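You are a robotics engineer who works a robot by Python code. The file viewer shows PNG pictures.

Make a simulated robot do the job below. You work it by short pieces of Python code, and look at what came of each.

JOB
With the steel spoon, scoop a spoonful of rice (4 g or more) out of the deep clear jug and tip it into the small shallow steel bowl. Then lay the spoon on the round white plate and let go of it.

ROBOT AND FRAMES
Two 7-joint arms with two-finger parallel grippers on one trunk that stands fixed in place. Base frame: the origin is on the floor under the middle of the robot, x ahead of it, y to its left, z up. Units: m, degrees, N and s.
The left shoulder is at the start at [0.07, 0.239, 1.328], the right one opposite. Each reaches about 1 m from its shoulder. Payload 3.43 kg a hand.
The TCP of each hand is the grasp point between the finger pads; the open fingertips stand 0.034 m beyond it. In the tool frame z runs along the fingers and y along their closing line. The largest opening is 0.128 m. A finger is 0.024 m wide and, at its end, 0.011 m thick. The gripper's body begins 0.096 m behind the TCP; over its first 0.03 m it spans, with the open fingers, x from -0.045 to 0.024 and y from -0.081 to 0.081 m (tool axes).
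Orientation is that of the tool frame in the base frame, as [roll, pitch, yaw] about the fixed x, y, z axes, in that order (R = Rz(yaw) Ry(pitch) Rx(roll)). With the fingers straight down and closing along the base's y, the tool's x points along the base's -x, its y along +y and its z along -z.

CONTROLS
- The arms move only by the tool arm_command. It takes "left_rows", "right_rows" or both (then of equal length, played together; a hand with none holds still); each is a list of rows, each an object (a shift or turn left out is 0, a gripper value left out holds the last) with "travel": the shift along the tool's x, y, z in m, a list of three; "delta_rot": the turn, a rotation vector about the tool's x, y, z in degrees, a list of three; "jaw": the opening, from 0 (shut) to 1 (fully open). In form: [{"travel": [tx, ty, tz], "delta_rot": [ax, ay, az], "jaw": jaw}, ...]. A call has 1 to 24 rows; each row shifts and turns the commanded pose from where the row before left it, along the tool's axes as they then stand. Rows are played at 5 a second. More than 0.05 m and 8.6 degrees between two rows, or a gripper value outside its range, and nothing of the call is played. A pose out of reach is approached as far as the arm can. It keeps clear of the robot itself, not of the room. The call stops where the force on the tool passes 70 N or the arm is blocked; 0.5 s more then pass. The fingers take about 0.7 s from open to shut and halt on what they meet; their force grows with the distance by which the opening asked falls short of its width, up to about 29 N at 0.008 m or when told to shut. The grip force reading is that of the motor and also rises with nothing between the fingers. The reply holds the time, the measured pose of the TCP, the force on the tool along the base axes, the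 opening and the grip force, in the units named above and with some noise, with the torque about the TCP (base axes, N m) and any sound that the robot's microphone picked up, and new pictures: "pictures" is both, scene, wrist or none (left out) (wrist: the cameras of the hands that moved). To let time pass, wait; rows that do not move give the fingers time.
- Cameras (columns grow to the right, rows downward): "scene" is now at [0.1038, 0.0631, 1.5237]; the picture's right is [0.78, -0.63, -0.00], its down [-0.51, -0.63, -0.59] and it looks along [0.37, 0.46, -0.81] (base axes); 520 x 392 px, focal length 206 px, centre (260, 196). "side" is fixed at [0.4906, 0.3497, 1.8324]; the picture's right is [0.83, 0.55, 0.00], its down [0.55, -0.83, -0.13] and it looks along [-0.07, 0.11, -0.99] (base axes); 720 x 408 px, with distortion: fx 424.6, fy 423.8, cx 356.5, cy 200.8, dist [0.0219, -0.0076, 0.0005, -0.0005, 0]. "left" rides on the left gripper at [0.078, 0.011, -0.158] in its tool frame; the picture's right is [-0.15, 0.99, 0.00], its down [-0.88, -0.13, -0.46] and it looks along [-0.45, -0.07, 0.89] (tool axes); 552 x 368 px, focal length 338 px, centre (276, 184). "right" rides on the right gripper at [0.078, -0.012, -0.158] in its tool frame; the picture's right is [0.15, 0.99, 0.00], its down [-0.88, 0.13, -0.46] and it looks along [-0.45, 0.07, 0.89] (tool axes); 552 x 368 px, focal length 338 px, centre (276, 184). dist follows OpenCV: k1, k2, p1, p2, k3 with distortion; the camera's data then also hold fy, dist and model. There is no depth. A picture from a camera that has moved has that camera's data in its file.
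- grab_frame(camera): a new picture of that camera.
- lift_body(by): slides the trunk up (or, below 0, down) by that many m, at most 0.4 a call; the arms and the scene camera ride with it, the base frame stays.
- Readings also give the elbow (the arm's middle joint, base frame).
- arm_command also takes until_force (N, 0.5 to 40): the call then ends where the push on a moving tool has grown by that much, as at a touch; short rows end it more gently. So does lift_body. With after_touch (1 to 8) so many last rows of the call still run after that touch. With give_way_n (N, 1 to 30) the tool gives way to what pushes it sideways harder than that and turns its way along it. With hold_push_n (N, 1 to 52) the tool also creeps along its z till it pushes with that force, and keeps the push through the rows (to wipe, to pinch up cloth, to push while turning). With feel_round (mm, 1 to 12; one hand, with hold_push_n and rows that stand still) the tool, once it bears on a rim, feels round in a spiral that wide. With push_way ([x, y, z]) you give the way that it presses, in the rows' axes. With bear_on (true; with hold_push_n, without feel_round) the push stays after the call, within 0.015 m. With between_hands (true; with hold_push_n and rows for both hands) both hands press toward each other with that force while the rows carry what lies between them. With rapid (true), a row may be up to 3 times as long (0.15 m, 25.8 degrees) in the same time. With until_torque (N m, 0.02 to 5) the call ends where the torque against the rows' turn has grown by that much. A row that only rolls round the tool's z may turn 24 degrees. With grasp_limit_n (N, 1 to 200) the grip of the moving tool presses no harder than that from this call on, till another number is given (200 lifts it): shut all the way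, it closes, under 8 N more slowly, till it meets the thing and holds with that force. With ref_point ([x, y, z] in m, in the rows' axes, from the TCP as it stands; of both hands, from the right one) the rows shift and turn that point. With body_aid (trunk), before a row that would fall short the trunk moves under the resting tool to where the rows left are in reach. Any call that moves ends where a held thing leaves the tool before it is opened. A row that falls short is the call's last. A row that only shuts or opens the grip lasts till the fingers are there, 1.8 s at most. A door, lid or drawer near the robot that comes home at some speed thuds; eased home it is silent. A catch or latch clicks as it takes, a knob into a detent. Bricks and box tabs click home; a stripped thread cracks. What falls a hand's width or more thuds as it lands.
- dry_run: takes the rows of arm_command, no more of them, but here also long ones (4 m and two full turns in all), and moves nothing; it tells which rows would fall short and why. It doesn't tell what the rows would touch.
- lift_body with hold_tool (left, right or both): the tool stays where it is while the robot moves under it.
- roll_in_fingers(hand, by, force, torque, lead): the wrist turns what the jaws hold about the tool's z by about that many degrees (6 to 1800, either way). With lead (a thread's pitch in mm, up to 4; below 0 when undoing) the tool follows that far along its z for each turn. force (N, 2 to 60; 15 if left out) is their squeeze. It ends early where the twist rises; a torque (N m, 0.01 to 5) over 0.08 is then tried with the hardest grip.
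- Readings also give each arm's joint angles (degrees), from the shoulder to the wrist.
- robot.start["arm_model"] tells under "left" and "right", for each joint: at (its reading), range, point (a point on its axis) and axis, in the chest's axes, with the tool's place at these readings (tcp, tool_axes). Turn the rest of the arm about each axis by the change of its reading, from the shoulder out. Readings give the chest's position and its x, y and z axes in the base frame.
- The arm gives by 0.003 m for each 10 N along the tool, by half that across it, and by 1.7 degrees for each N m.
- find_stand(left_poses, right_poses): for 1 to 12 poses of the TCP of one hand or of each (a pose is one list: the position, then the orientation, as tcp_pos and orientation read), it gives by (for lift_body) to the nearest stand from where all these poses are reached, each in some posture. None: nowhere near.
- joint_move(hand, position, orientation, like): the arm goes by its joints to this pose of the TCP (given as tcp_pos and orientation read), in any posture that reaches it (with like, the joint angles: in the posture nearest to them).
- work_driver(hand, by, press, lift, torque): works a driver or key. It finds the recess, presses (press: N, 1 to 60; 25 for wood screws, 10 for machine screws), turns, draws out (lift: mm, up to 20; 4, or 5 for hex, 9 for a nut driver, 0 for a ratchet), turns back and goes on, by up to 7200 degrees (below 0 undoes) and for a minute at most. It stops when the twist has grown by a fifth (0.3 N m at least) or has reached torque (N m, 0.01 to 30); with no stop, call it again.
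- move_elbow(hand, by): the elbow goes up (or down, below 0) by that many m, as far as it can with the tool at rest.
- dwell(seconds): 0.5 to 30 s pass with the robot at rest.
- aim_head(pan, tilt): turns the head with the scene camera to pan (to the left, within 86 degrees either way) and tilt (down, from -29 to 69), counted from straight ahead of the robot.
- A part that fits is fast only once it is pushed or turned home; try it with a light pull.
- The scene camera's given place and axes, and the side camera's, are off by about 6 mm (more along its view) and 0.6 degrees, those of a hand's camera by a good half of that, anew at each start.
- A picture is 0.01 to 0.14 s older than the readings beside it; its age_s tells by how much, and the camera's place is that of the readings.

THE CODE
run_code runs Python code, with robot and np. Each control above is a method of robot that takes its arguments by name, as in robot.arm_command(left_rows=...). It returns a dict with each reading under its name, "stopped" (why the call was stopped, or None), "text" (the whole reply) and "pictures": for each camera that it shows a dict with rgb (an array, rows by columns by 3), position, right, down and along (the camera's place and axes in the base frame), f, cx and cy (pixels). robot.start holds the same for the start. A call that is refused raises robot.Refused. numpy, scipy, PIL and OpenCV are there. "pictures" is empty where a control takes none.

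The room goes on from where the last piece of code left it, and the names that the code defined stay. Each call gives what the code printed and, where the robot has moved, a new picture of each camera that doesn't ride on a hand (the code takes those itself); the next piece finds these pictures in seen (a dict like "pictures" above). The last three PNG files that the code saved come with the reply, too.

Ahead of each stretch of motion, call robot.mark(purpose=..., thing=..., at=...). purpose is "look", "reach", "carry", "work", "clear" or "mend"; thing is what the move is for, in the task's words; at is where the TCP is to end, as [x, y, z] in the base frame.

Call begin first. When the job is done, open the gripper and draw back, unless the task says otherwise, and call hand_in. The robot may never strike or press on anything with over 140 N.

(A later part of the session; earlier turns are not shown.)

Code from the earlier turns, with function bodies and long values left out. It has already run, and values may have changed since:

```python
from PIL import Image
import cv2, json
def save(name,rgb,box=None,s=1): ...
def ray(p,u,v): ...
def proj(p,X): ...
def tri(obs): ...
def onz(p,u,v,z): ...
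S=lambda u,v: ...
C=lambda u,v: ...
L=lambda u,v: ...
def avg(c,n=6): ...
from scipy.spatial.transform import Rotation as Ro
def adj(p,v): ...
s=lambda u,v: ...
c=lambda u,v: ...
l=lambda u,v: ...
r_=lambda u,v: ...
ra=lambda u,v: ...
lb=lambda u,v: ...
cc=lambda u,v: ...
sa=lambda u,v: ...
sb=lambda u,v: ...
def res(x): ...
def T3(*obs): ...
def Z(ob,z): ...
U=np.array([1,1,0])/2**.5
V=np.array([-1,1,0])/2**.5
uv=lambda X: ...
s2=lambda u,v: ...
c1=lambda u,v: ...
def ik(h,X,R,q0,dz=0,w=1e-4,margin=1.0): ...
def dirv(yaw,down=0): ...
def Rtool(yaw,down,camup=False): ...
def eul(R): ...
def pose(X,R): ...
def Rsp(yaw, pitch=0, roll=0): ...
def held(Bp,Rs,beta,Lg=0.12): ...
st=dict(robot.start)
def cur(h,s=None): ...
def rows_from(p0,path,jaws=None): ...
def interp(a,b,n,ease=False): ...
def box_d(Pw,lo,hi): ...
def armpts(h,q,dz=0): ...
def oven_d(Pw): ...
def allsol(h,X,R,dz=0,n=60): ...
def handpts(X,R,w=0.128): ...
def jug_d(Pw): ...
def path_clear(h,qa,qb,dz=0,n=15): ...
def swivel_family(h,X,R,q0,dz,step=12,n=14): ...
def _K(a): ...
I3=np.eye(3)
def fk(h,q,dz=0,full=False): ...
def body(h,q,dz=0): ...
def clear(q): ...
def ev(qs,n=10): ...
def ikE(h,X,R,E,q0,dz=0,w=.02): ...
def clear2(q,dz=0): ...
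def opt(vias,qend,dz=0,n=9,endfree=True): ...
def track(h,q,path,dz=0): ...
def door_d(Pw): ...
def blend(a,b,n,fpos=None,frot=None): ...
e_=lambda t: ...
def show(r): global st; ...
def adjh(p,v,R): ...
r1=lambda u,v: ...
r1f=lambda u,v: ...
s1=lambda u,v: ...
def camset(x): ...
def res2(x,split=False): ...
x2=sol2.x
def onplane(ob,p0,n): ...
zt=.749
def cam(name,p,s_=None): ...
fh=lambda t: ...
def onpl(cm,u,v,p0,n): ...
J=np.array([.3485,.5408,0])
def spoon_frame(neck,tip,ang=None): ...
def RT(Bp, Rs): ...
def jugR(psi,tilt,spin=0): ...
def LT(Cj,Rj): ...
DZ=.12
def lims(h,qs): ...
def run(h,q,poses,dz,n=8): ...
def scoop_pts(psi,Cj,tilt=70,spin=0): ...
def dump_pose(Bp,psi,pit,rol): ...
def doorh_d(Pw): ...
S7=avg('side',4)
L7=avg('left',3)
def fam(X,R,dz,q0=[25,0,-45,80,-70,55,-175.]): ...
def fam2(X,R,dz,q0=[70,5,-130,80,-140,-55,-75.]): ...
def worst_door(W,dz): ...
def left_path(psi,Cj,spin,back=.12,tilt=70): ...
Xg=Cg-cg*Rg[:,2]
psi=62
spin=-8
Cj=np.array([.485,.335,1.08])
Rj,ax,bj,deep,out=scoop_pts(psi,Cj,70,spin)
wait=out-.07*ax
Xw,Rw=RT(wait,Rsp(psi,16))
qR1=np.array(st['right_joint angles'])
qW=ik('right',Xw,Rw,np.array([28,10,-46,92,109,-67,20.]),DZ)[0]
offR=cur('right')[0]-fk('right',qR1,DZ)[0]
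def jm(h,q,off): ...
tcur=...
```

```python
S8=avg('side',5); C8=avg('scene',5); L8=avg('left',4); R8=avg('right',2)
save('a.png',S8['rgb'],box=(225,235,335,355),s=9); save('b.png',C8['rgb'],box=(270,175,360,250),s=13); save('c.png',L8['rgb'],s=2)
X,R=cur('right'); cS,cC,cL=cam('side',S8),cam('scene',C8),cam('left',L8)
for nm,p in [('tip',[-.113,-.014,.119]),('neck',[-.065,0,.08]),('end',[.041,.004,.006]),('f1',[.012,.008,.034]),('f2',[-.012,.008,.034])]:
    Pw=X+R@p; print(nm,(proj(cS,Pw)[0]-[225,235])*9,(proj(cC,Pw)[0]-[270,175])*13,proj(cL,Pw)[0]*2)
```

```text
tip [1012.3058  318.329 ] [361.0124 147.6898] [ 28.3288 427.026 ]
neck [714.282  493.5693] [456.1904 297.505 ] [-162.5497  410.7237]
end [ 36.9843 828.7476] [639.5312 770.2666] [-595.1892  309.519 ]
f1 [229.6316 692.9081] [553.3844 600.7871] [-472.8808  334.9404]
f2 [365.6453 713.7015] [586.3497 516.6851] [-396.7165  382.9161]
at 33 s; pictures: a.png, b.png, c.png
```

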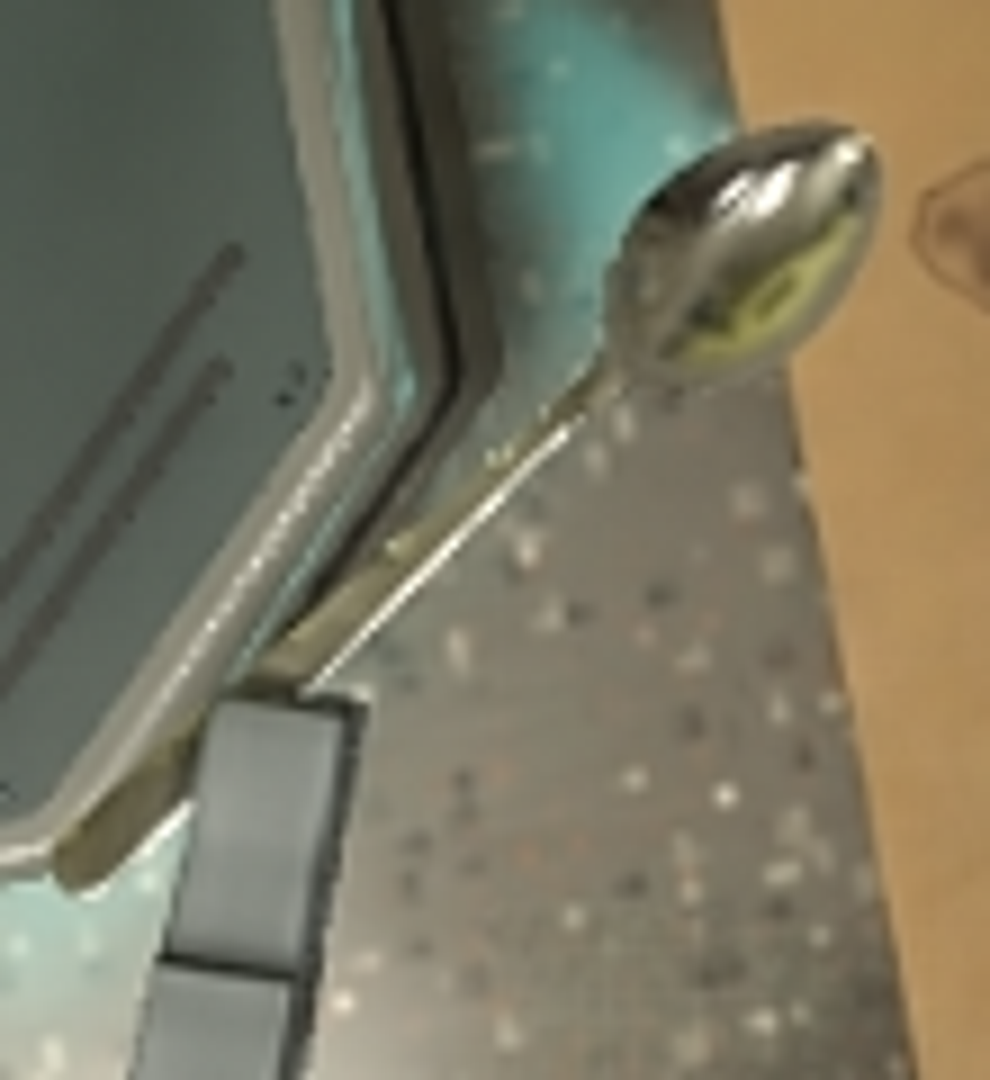

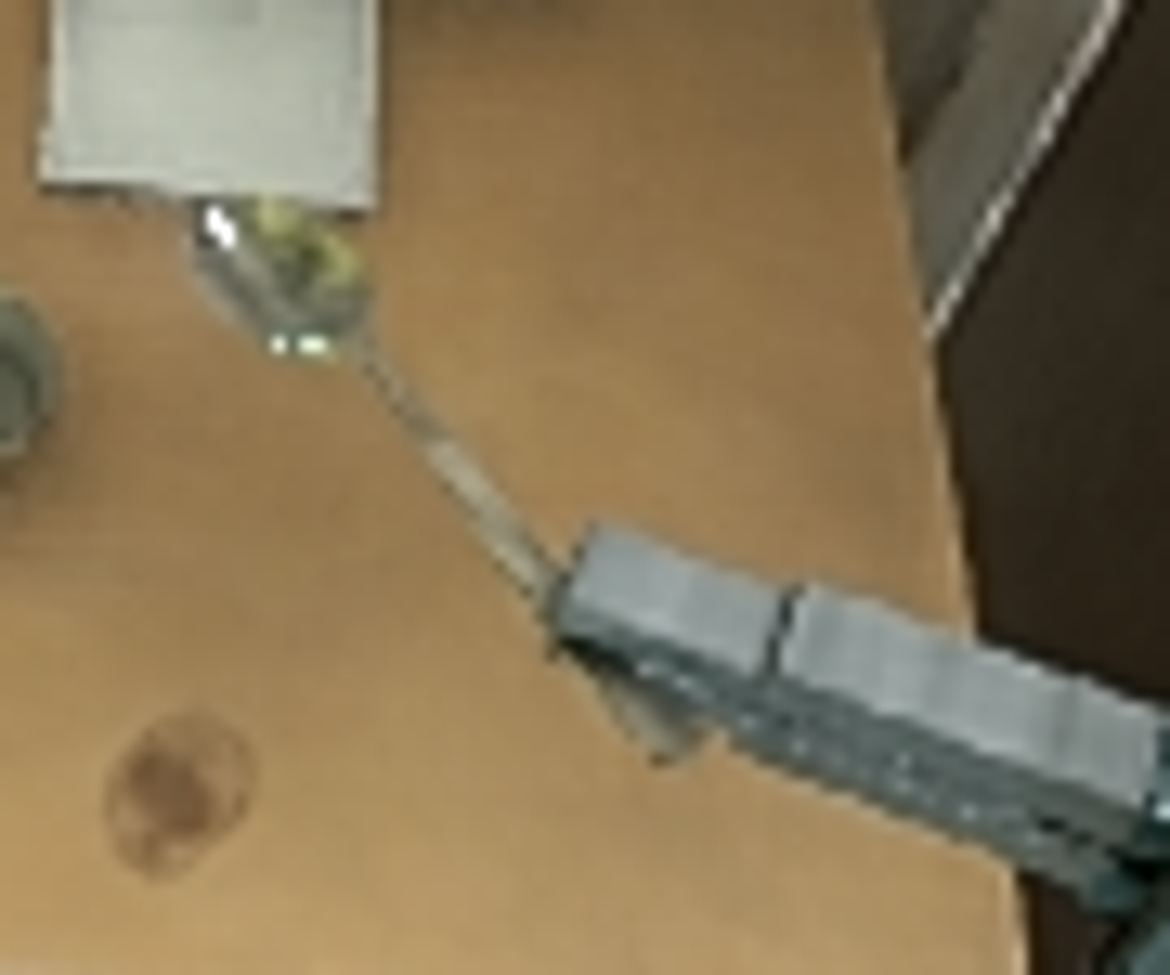

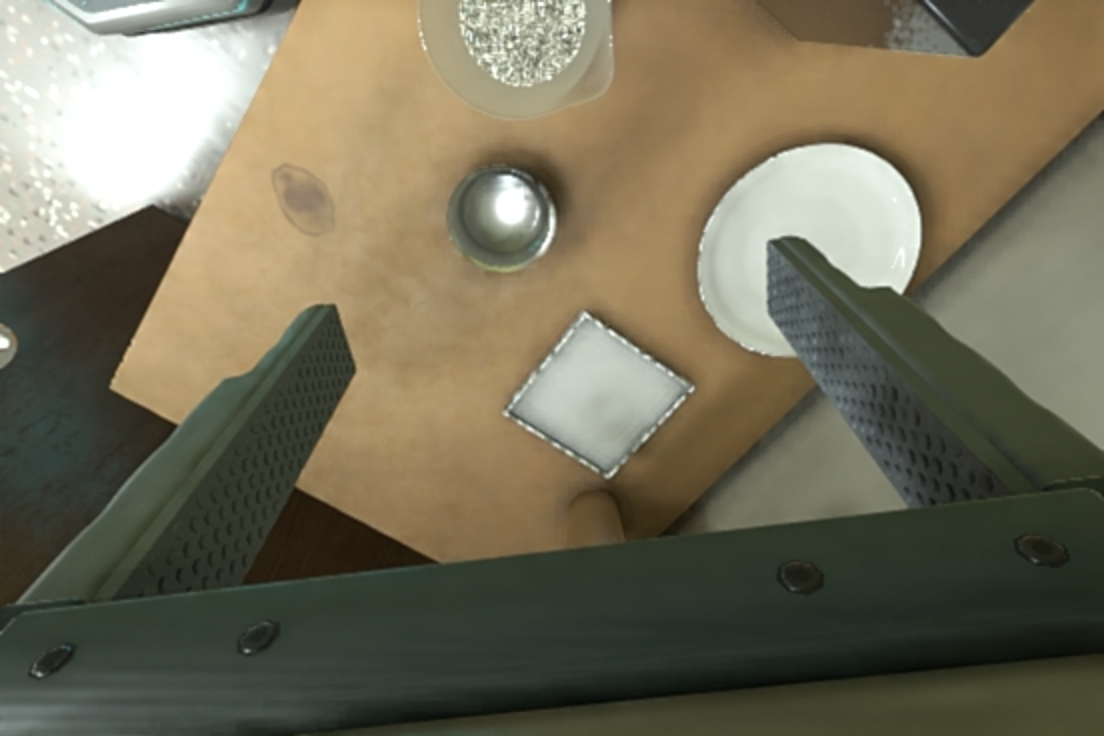

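```python
X,R=cur('right')
for nm,a_,b_ in [('tip',(872,140),(200,205)),('neck',(607,362),(358,343)),('end',(68,875),(680,755)),('f1',(228,695),(558,612)),('f2',(358,705),(598,523))]:
    Pw,er=tri([(cS,225+a_[0]/9,235+a_[1]/9),(cC,270+b_[0]/13,175+b_[1]/13)]); print(nm,Pw,er,R.T@(Pw-X))
for nm,a_,yy in [('tip',(872,140),-.014),('neck',(607,362),0),('end',(68,875),.004),('wl',(668,178),-.007),('wr',(812,335),-.007)]:
    print(nm,R.T@(onpl(cS,225+a_[0]/9,235+a_[1]/9,X+yy*R[:,1],R[:,1])-X))
# earlier, edge-on pictures: tip and neck in the tool frame
X7=np.array([0.579, 0.2518, 0.9854]); R7_=Ro.from_euler('xyz',[170.4,41.7,-121.0],degrees=True).as_matrix()
for nm,a_,b_ in [('tip',(930,508),(391,495)),('neck',(770,575),(305,472))]:
    Pw,er=tri([(cam('side',S7),280+a_[0]/6,200+a_[1]/6),(adjh(L7,x2[12:18],cur('left')[1]),b_[0]/2,b_[1]/2)]); print('before spin',nm,er,R7_.T@(Pw-X7))
save('a.png',R8['rgb'],box=(176,60,376,260),s=4)
```

```text
tip [0.435  0.3293 1.108 ] [0.0011, 0.0011] [-0.0813 -0.0187  0.1487]
neck [0.4207 0.2681 1.1294] [0.0019, 0.0019] [-0.0421 -0.0007  0.0981]
end [0.3924 0.147  1.1413] [0.0002, 0.0002] [ 0.0341  0.0043 -0.0007]
f1 [0.3982 0.1864 1.1402] [0.0005, 0.0005] [0.0126 0.0054 0.0328]
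f2 [0.4193 0.1966 1.1422] [0.0021, 0.0021] [-0.0107  0.0084  0.0332]
tip [-0.0817 -0.014   0.1474]
neck [-0.0418 -0.      0.1   ]
end [ 0.0342  0.004  -0.0009]
wl [-0.0461 -0.007   0.1344]
wr [-0.0772 -0.007   0.1103]
before spin tip [0.0004, 0.0004] [-0.0935 -0.0164  0.1375]
before spin neck [0.0018, 0.0018] [-0.0551 -0.0023  0.0884]
at 33 s; pictures: a.png
```

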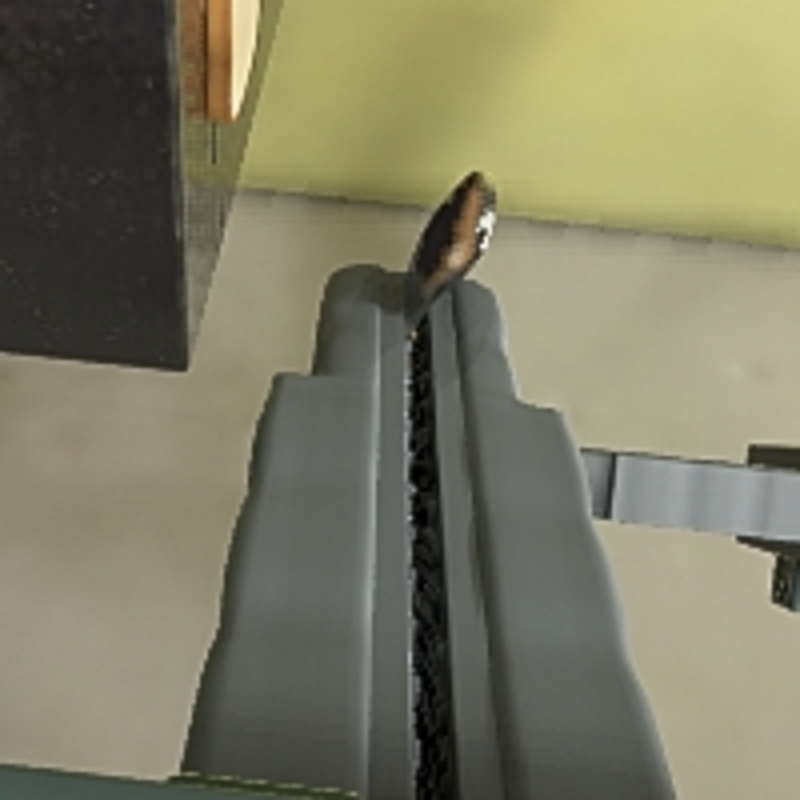

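```python
neck_t=np.array([-.042,-.001,.099]); tip_t=np.array([-.0815,-.0158,.148])
Bt,Rts=spoon_frame(neck_t,tip_t,37.8)
qa=np.array(st['left_joint angles']); offL=cur('left')[0]-fk('left',qa,DZ)[0]
XLm=np.array([.287,.451,.998]); RLm=Rtool(38,12)
qLm=ik('left',XLm,RLm,np.array([-48,10,4,128,-72,-40,88.]),DZ)[0]
Xr,Rr=cur('right'); RPn=np.r_[handpts(Xr,Rr,.002),Xr+np.array([neck_t,tip_t,Bt])@Rr.T]
print(np.round(qLm),np.round(np.min([clear2(qa+(qLm-qa)*t,DZ)[1] for t in np.linspace(0,1,30)],0),3),min(np.linalg.norm(body('left',qa+(qLm-qa)*t,DZ)[2][:,None]-RPn[None],axis=2).min() for t in np.linspace(0,1,20)))
robot.mark(purpose='reach',thing='deep clear jug',at=[float(v) for v in Xg])
ok=jm('left',qLm,offL)
if ok:
    L9=avg('left',4); save('a.png',L9['rgb'],s=2.5)
```

```text
[-48.   9.   5. 127. -73. -39.  91.] [0.069 0.06  0.042 0.034 0.178 0.059] 0.06878644551905562
time_s: 39.0
left_tcp_pos: [0.2909, 0.4527, 0.9977]
left_orientation: [-179.7, 77.8, -141.7]
left_ft_force: [0.0, 0.6, -0.4]
left_ft_torque: [0.04, 0.01, 0.0]
left_gripper_width: 0.128
left_grasp_force: 0.0
left_joint angles: [-47.0, 7.0, 7.1, 126.8, -72.5, -36.0, 89.9]
left_elbow: [-0.2193, 0.2977, 1.1361]
right_tcp_pos: [0.4235, 0.1613, 1.1353]
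right_orientation: [92.0, -2.5, -155.6]
right_ft_force: [-0.4, -0.8, -0.9]
right_ft_torque: [-0.03, -0.03, 0.01]
right_gripper_width: 0.0015
right_grasp_force: 29.4
right_joint angles: [27.8, 10.2, -46.4, 93.7, 108.8, -67.5, 19.9]
right_elbow: [0.2908, -0.2947, 1.0837]
trunk travel left (down, up): [-0.929, 0.011]
chest position: [0.002, 0.0008, 1.4478]
chest axes: [[1.0, 0.0, -0.0014], [0.0, 1.0, -0.0006], [0.0014, 0.0006, 1.0]]
head pan, tilt: [51.0, 53.7]
at 39 s; pictures: scene, side, a.png
```

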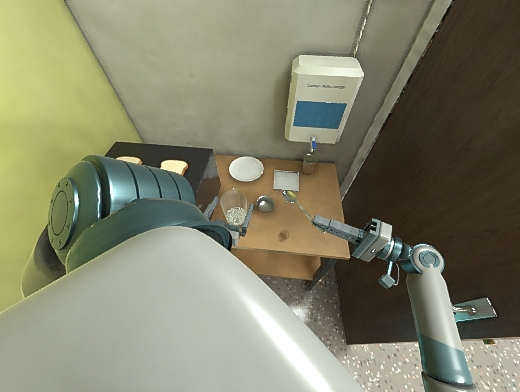

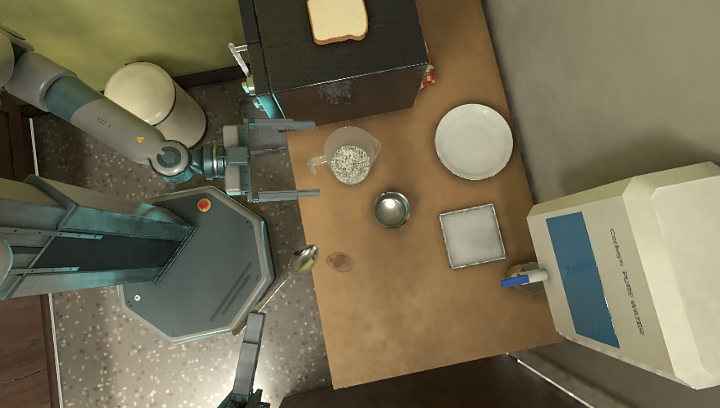

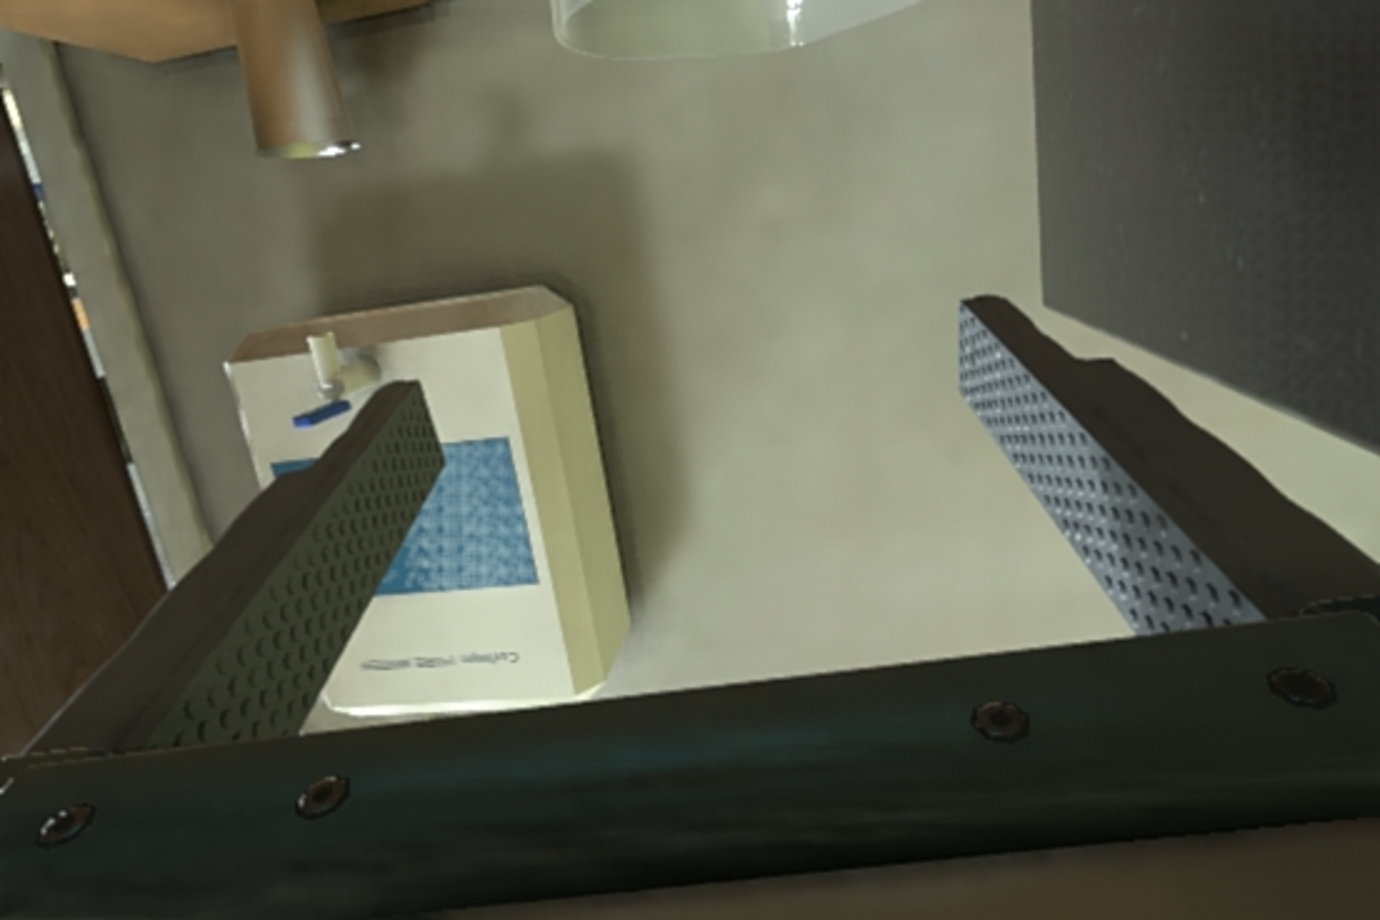

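```python
S9=avg('side',6); cS=cam('side',S9)
def overlay(p,cm,pts,box,s,name,cols=None):
    im=Image.fromarray(p['rgb']).crop(box); im=np.array(im.resize((int(im.width*s),int(im.height*s)),Image.BICUBIC))
    for k,Pw in enumerate(pts):
        for u,v in (proj(cm,np.array(Pw))-box[:2])*s:
            if abs(u)<1e4 and abs(v)<1e4: cv2.circle(im,(int(u),int(v)),2,[(255,0,0),(0,0,255),(0,255,0),(255,0,255)][k%4],-1)
    Image.fromarray(im).save(name)
th=np.linspace(0,2*np.pi,36,endpoint=False)
circle=lambda C_,r_,R_=I3:np.array(C_)+np.c_[r_*np.cos(th),r_*np.sin(th),0*th]@R_.T
X,R=cur('left')
overlay(S9,cS,[circle(J+[0,0,.8994],.0586),circle(J+[0,0,.7723],.049),[X+R@[-.012,y,.034] for y in [-.075,-.064,.064,.075]],[J-.097*U+[0,0,z] for z in [.89,.85,.8]]],(270,105,400,215),9,'a.png')
```

```text
at 39 s; pictures: a.png
```

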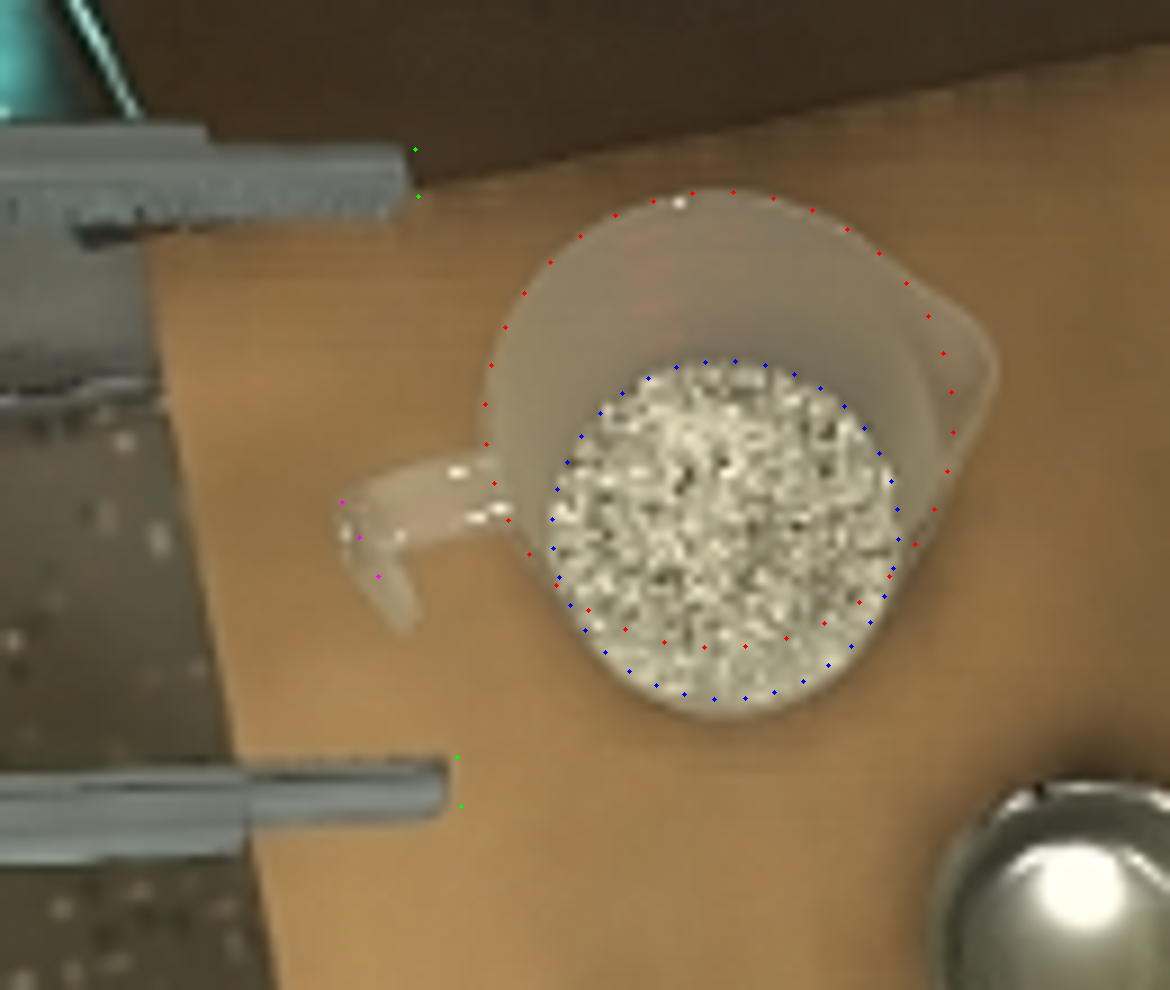

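```python
dl=10; hg=.07; cg=.017
Rg=Rtool(45,dl); Cg=J+[0,0,zt+hg]; Xg=Cg-cg*Rg[:,2]
a=cur('left'); b=(Xg-.065*U+[0,0,.004],Rg); n=12
d_=b[0]-a[0]
pth=[]
for (X,R),t in zip(blend(a,b,n,frot=lambda t:e_(t/.7)),np.arange(1,n+1)/n):
    pth.append((a[0]+U*(d_@U)*e_((t-.5)/.5)+V*(d_@V)*e_(t/.7)+[0,0,d_[2]*e_(t)],R))
print([round(jug_d(handpts(*p)),3) for p in pth],[round(oven_d(handpts(*p)),3) for p in pth])
rows=rows_from(a,pth); d=robot.dry_run(left_rows=rows)['text']; print(d)
if d=='every row is in reach':
    robot.mark(purpose='reach',thing='deep clear jug',at=[float(v) for v in Xg])
    r=robot.arm_command(left_rows=rows); show(r)
    L10=avg('left',4); cL=cam('left',L10)
    overlay(L10,cL,[circle(J+[0,0,.8994],.0586),circle(J+[0,0,.7723],.049),circle(Cg,.0535)],(0,0,552,368),2.5,'a.png')
```

```text
[np.float64(0.074), np.float64(0.066), np.float64(0.054), np.float64(0.04), np.float64(0.031), np.float64(0.032), np.float64(0.031), np.float64(0.031), np.float64(0.029), np.float64(0.027), np.float64(0.025), np.float64(0.024)] [np.float64(0.041), np.float64(0.04), np.float64(0.039), np.float64(0.038), np.float64(0.036), np.float64(0.034), np.float64(0.032), np.float64(0.031), np.float64(0.031), np.float64(0.03), np.float64(0.029), np.float64(0.029)]
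every row is in reach
time_s: 42.1
left_tcp_pos: [0.2901, 0.4828, 0.8257]
left_orientation: [-179.7, 80.1, -134.7]
left_ft_force: [0.3, -1.0, 0.0]
left_ft_torque: [-0.02, -0.01, -0.01]
left_gripper_width: 0.128
left_grasp_force: 0.0
left_joint angles: [-33.8, 6.9, 3.8, 90.2, -103.4, -43.9, 128.4]
left_elbow: [-0.1408, 0.2923, 1.0796]
right_tcp_pos: [0.4235, 0.1613, 1.1353]
right_orientation: [92.0, -2.5, -155.6]
right_ft_force: [1.1, 0.1, -0.8]
right_ft_torque: [-0.05, -0.03, 0.0]
right_gripper_width: 0.0015
right_grasp_force: 29.1
right_joint angles: [27.8, 10.3, -46.4, 93.8, 108.7, -67.5, 19.9]
right_elbow: [0.2908, -0.2947, 1.0837]
left joints allow a turn about the tool's z of: [150.0, -40.0]
trunk travel left (down, up): [-0.929, 0.011]
chest position: [0.0022, 0.0008, 1.4478]
chest axes: [[1.0, 0.0, -0.0015], [0.0, 1.0, -0.0006], [0.0015, 0.0006, 1.0]]
head pan, tilt: [51.0, 53.7]
at 42 s; pictures: scene, side, a.png
```

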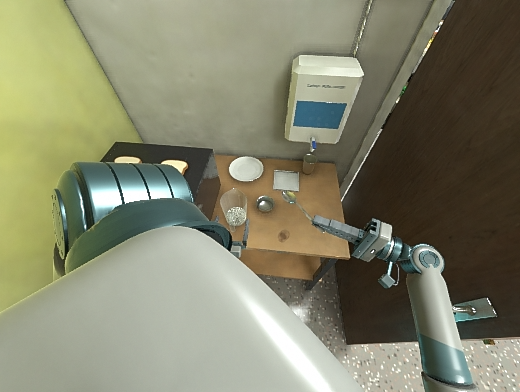

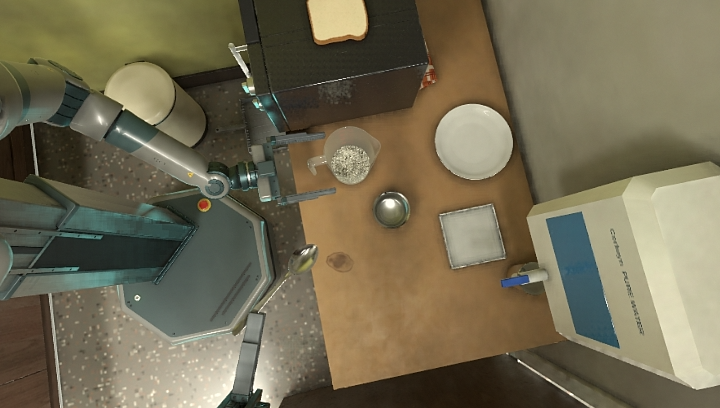

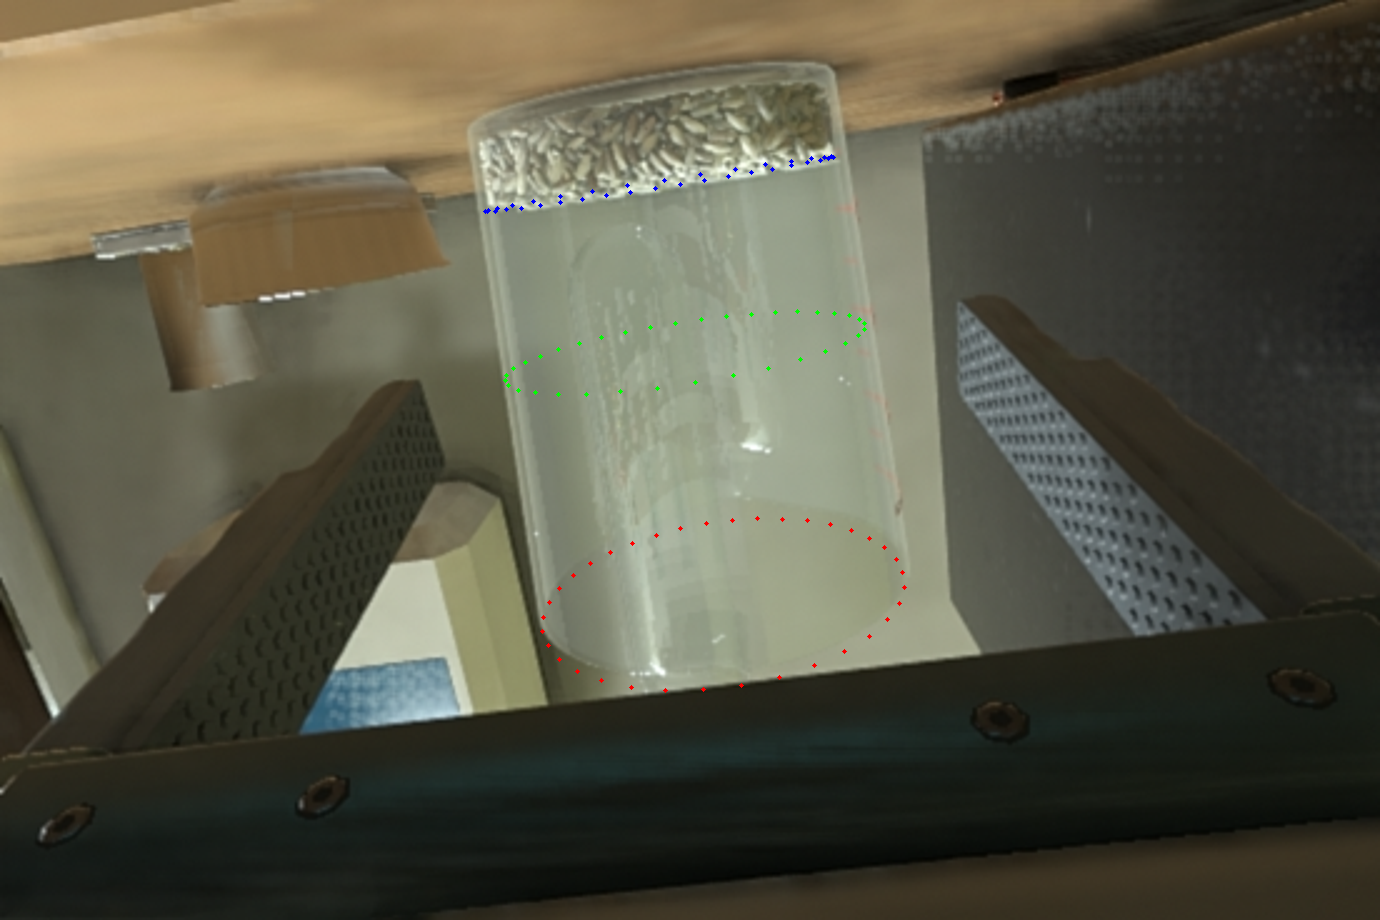

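```python
a=cur('left'); pth=blend(a,(Xg,Rg),7)+[(Xg,Rg)]*4
jw=[1]*7+[.92,.85,.74,.74]
r=robot.arm_command(left_rows=rows_from(a,pth,jw)); show(r)
L11=avg('left',3); cL=cam('left',L11)
overlay(L11,cL,[circle(J+[0,0,.896],.0586),circle(J+[0,0,.7723],.049),circle(Cg,.055)],(0,0,552,368),2.5,'a.png')
S11=avg('side',3); save('b.png',S11['rgb'],box=(270,105,400,215),s=8)
```

```text
time_s: 45.3
left_tcp_pos: [0.3361, 0.5289, 0.8204]
left_orientation: [179.8, 80.0, -135.4]
left_ft_force: [0.1, -0.3, -0.6]
left_mean force: [0.49, -0.7, 0.23]
left_ft_torque: [0.02, -0.09, -0.02]
left_gripper_width: 0.1107
left_grasp_force: 28.1
left_joint angles: [-28.0, 10.3, 6.1, 86.0, -99.2, -40.2, 126.6]
left_elbow: [-0.0976, 0.3222, 1.0643]
right_tcp_pos: [0.4235, 0.1616, 1.1353]
right_orientation: [92.0, -2.5, -155.6]
right_ft_force: [-0.5, 0.0, 0.1]
right_mean force: [0.04, 0.05, -0.71]
right_ft_torque: [-0.09, 0.02, 0.05]
right_gripper_width: 0.0015
right_grasp_force: 29.2
right_joint angles: [27.7, 10.2, -46.4, 93.9, 108.7, -67.5, 19.9]
right_elbow: [0.2908, -0.2947, 1.0837]
left joints allow a turn about the tool's z of: [220.0, -40.0]
trunk travel left (down, up): [-0.929, 0.011]
chest position: [0.0025, 0.0009, 1.4481]
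chest axes: [[1.0, 0.0001, -0.0018], [-0.0001, 1.0, -0.0008], [0.0018, 0.0008, 1.0]]
head pan, tilt: [51.0, 53.7]
at 45 s; pictures: scene, side, a.png, b.png
```

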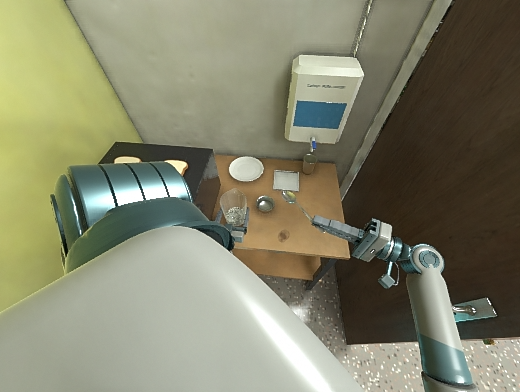

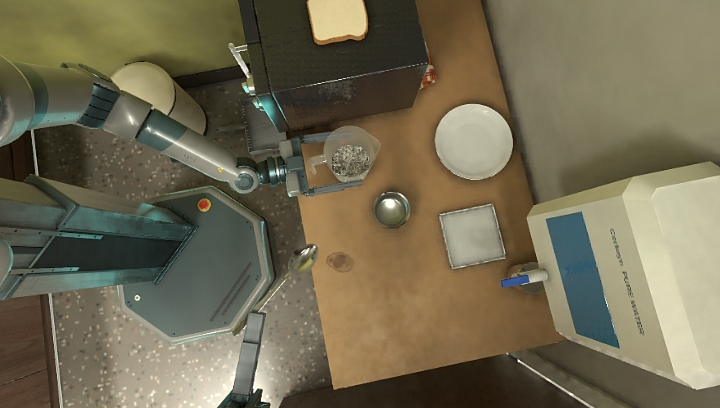

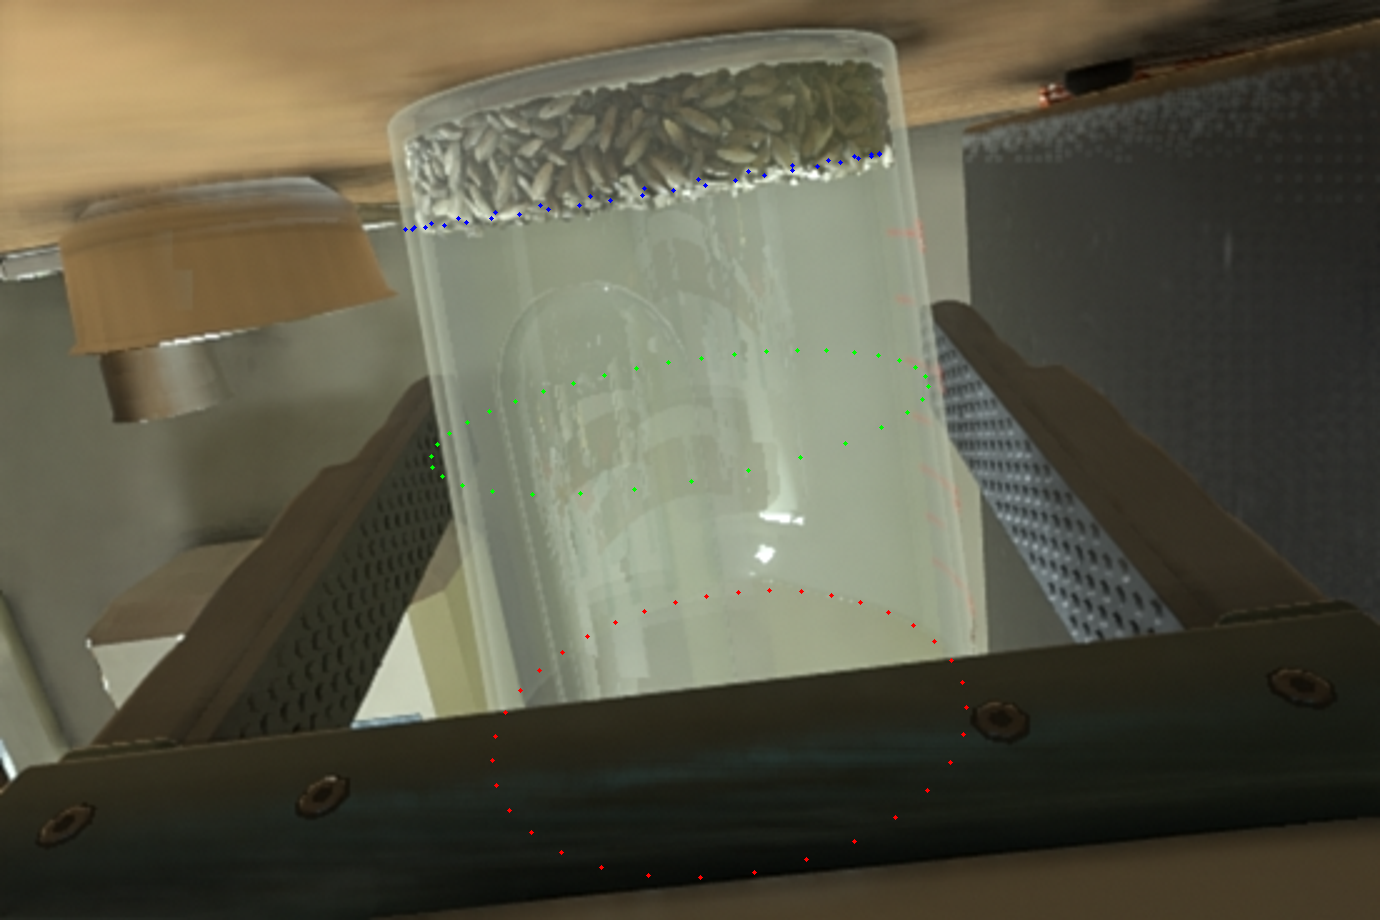

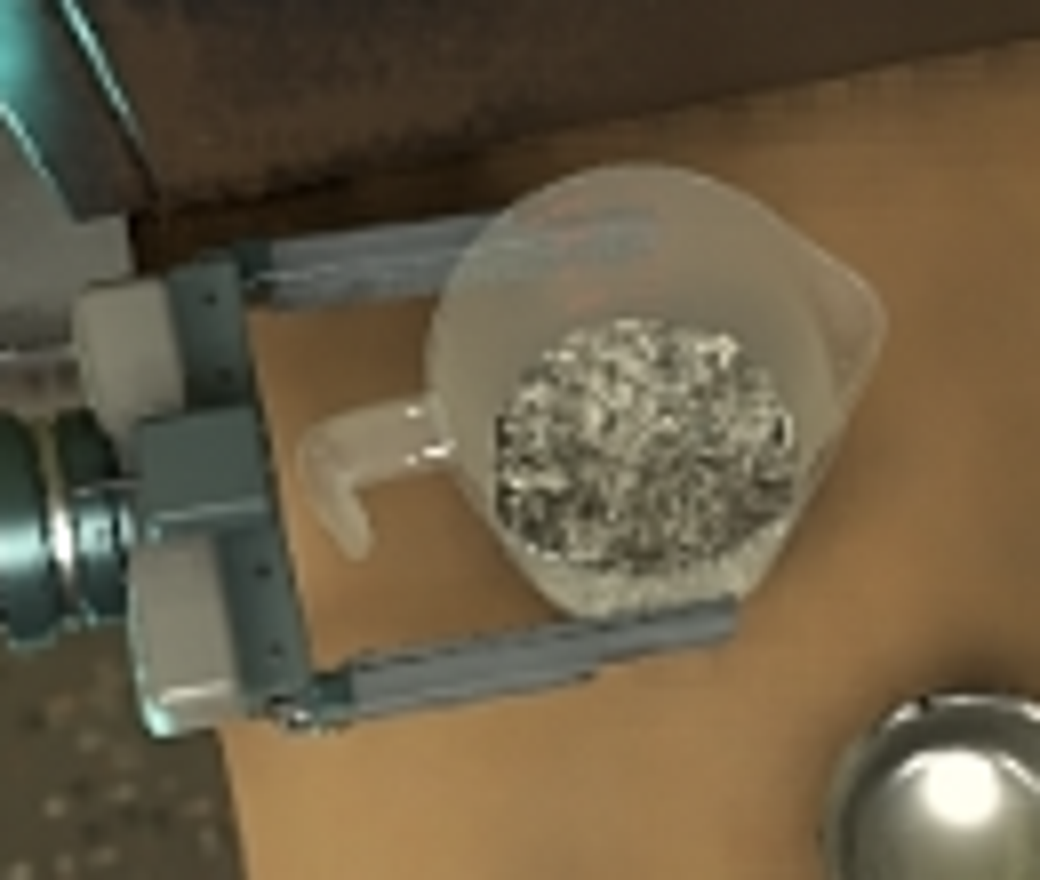

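```python
Xg,Rg=cur('left'); Cg=np.r_[J[:2],zt+hg]; Cg=Cg+Rg[:,1]*((Xg-Cg)@Rg[:,1]); print(Cg,Rg.T@(Cg-Xg))
qLg=np.array(st['left_joint angles']); offL=Xg-fk('left',qLg,DZ)[0]
qRn=np.array(st['right_joint angles']); offR=cur('right')[0]-fk('right',qRn,DZ)[0]
Xr,Rr=cur('right'); Bnow=Xr+Rr@Bt; Rsn=Rr@Rts; print('spoon now',Bnow,Ro.from_matrix(Rsn).as_euler('ZYX',degrees=True))
HB=.005; HR=.147   # inner bottom and rim above the jug's base
def jugpts(C,Rj): return np.vstack([circle(C+Rj[:,2]*(h_-hg),np.interp(h_,[0,HR],[.051,.059]),Rj) for h_ in [0,.05,.1,HR]]+[[C+Rj@(.073*U+[0,0,HR-hg])]])
def carry(psi,Cend,spin,tilt=70,n=24):
    out_=[]
    for t in np.arange(1,n+1)/n:
        hz=e_((t-.08)/.72); C=Cg+(Cend-Cg)*np.array([hz,hz,0])+[0,0,(Cend[2]-Cg[2])*e_(t/.7)]
        ty=e_((t-.15)/.75); tt=e_((t-.3)/.7)
        out_.append((C,jugR(135+(psi-135)*ty,tilt*tt,spin*ty)))
    return out_
def ab(C,Rj,a_,b_):
    ax=Rj[:,2]; bj=np.array([0,0,1.])-ax*ax[2]; bj/=np.linalg.norm(bj); return C+ax*(a_+HB-hg)+bj*b_
for psi,spin in [(77,-8),(77,0),(72,-8)]:
    Rj=jugR(psi,70,spin); Cend=Bnow-ab(np.zeros(3),Rj,.205,-.01)
    cp=carry(psi,Cend,spin); pth=[LT(*c_) for c_ in cp]
    Cj=Cend+.06*Rj[:,2]
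    o=track('left',qLg,[(X-offL,R) for X,R in pth+[LT(Cj,Rj)]],DZ); qs=[q for q,_ in o]
    Sp=Xr+np.array([neck_t,tip_t,Bt])@Rr.T
    print(psi,spin,Cend,np.round(qs[-2]),np.round(qs[-1]),'oven arm',np.round([oven_d(body('left',q,DZ)[3]) for q in qs[::3]],3),'hand',np.round([oven_d(handpts(*p)) for p in pth[::3]],3),lims('left',qs),'spoon',round(min(np.linalg.norm(jugpts(*c_)[:,None]-Sp[None],axis=2).min() for c_ in cp),3))
    rows=rows_from((Xg,Rg),pth); print('   step',max(np.linalg.norm(r_['travel']) for r_ in rows),max(np.linalg.norm(r_['delta_rot']) for r_ in rows),robot.dry_run(left_rows=rows)['text'])
    ks=[RT(ab(Cj,Rj,.045,-.035),Rsp(psi,30)),RT(ab(Cj,Rj,.055,.008),Rsp(psi,0)),RT(ab(Cj,Rj,.14,.008),Rsp(psi,0))]
    qs2,e2=run('right',qRn,[(X-offR,R) for X,R in ks],DZ); bs=[body('right',q,DZ) for q in qs2]
    print('   R',np.round(qs2[7]),np.round(qs2[15]),round(e2,3),lims('right',qs2),'door',round(min(door_d(b[3]) for b in bs),3),'dh',round(min(doorh_d(np.r_[b[2],b[3]]) for b in bs),3),'hands',round(min(np.linalg.norm(handpts(*LT(Cj,Rj),.111)[:,None]-handpts(*k,.002)[None],axis=2).min() for k in ks),3))
```

```text
[0.3483 0.541  0.819 ] [-0.0016 -0.      0.0172]
spoon now [0.4283 0.299  1.1199] [76.8433 16.3433  0.782 ]
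77 -8 [0.4587 0.4305 1.0814] [-44.  61.  -1. 127. -65. -29.  43.] [-40.  62. -10. 135. -57. -38.  30.] oven arm [0.139 0.144 0.143 0.123 0.118 0.135 0.137 0.135 0.164] hand [0.028 0.034 0.049 0.057 0.054 0.06  0.062 0.059] [ 21.  31. 136.   9.  65.  75.  46.] spoon 0.018
   step 0.026108173835236077 8.030155467700439 every row is in reach
   R [ 37.   1. -55.  82.  99. -65.  32.] [ 27.  -6. -43.  64. 115. -75. -13.] 0.0 [ 89.  17.  92.  51.  47.  40. 140.] door 0.185 dh 0.083 hands 0.066
77 0 [0.4587 0.4305 1.0814] [-41.  48.   2. 123. -81. -23.  51.] [-40.  47.  -4. 131. -68. -28.  33.] oven arm [0.139 0.144 0.146 0.132 0.127 0.128 0.114 0.105 0.138] hand [0.028 0.034 0.051 0.062 0.065 0.06  0.07  0.055] [ 25.  31. 136.  13.  65.  75.  46.] spoon 0.019
   step 0.026157989094837155 7.674802160372154 every row is in reach
   R [ 37.   1. -55.  82.  99. -65.  32.] [ 27.  -6. -43.  64. 115. -75. -13.] 0.0 [ 89.  17.  92.  51.  47.  40. 140.] door 0.185 dh 0.083 hands 0.064
72 -8 [0.47   0.4274 1.0814] [-43.  61.   1. 124. -71. -21.  49.] [-41.  64.  -7. 133. -60. -32.  35.] oven arm [0.139 0.144 0.143 0.118 0.113 0.134 0.137 0.134 0.16 ] hand [0.028 0.035 0.05  0.058 0.054 0.063 0.065 0.064] [ 23.  31. 136.  11.  65.  75.  46.] spoon 0.018
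   step 0.026456589619330863 8.291740233040393 every row is in reach
   R [ 34.   3. -55.  88.  95. -60.  37.] [ 24.  -4. -43.  70. 114. -69. -11.] 0.0 [ 85.  19.  92.  51.  49.  46. 135.] door 0.186 dh 0.096 hands 0.066
at 45 s; pictures: scene, side
```

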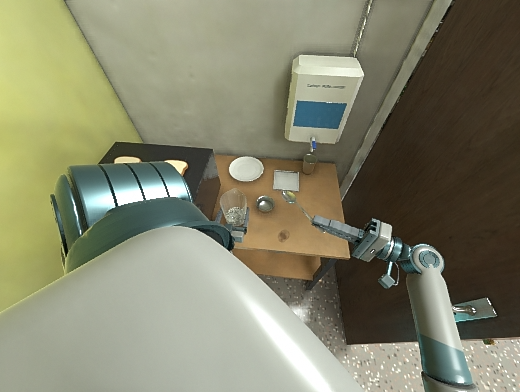

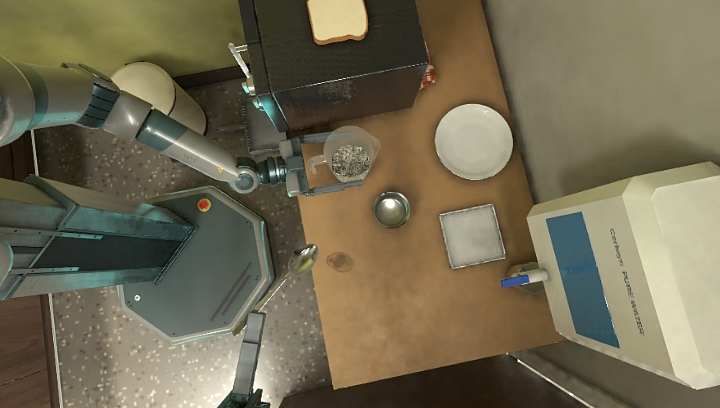

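```python
psi=74; spin=-5; Rj=jugR(psi,70,spin); Cend=Bnow-ab(np.zeros(3),Rj,.21,-.012); print(Cend)
def carry_at(t,Cend=Cend,tilt=70):
    hz=e_((t-.08)/.72); C=Cg+(Cend-Cg)*np.array([hz,hz,0])+[0,0,(Cend[2]-Cg[2])*e_(t/.7)]
    ty=e_((t-.15)/.75); tt=e_((t-.3)/.7)
    return C,jugR(135+(psi-135)*ty,tilt*tt,spin*ty)
n=14; tsA=[.42*np.sin(np.pi/2*i/n) for i in range(1,n+1)]
pth=[LT(*carry_at(t)) for t in tsA]; rows=rows_from(cur('left'),pth)
print(np.round([np.linalg.norm(r_['travel']) for r_ in rows],3)); d=robot.dry_run(left_rows=rows)['text']; print(d)
print('pred',np.round(track('left',qLg,[(X-offL,R) for X,R in pth],DZ)[-1][0]))
if d=='every row is in reach':
    robot.mark(purpose='carry',thing='deep clear jug',at=[float(v) for v in LT(Cend,Rj)[0]])
    r=robot.arm_command(left_rows=rows); show(r)
    def jugnow():
        X,R=cur('left'); Rj_=R@Rg.T; return X-Rj_@(Xg-Cg),Rj_
    def jugov(C,Rj_): return [circle(C+Rj_[:,2]*(HR-hg),.0586,Rj_),circle(C+Rj_[:,2]*(0-hg),.051,Rj_)]
    L12=avg('left',2); overlay(L12,cam('left',L12),jugov(*jugnow()),(0,0,552,368),2.2,'a.png')
    print('oven',oven_d(body('left',st['left_joint angles'],DZ)[3]))
```

```text
[0.467  0.4339 1.0816]
[0.003 0.009 0.014 0.018 0.02  0.021 0.021 0.019 0.017 0.014 0.011 0.008
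 0.005 0.002]
every row is in reach
pred [-38.  20.   7. 119. -63. -30.  83.]
time_s: 48.5
left_tcp_pos: [0.3891, 0.4853, 0.9927]
left_orientation: [151.5, 78.5, 177.4]
left_ft_force: [0.1, 0.4, -2.9]
left_ft_torque: [0.02, 0.03, 0.02]
left_gripper_width: 0.1107
left_grasp_force: 27.9
left_joint angles: [-37.8, 19.6, 7.7, 119.2, -62.9, -29.2, 82.4]
left_elbow: [-0.1507, 0.3889, 1.1106]
right_tcp_pos: [0.424, 0.1622, 1.1348]
right_orientation: [92.0, -2.5, -155.6]
right_ft_force: [0.3, 0.3, -0.2]
right_ft_torque: [-0.09, 0.0, 0.03]
right_gripper_width: 0.0015
right_grasp_force: 29.2
right_joint angles: [27.8, 10.3, -46.3, 93.9, 108.7, -67.5, 20.0]
right_elbow: [0.2881, -0.292, 1.0818]
left joints allow a turn about the tool's z of: [290.0, -210.0]
trunk travel left (down, up): [-0.929, 0.011]
chest position: [0.0033, 0.0009, 1.4477]
chest axes: [[1.0, 0.0, -0.0018], [0.0, 1.0, -0.0012], [0.0018, 0.0012, 1.0]]
head pan, tilt: [51.0, 53.7]
oven 0.12152920191315691
at 49 s; pictures: scene, side, a.png
```

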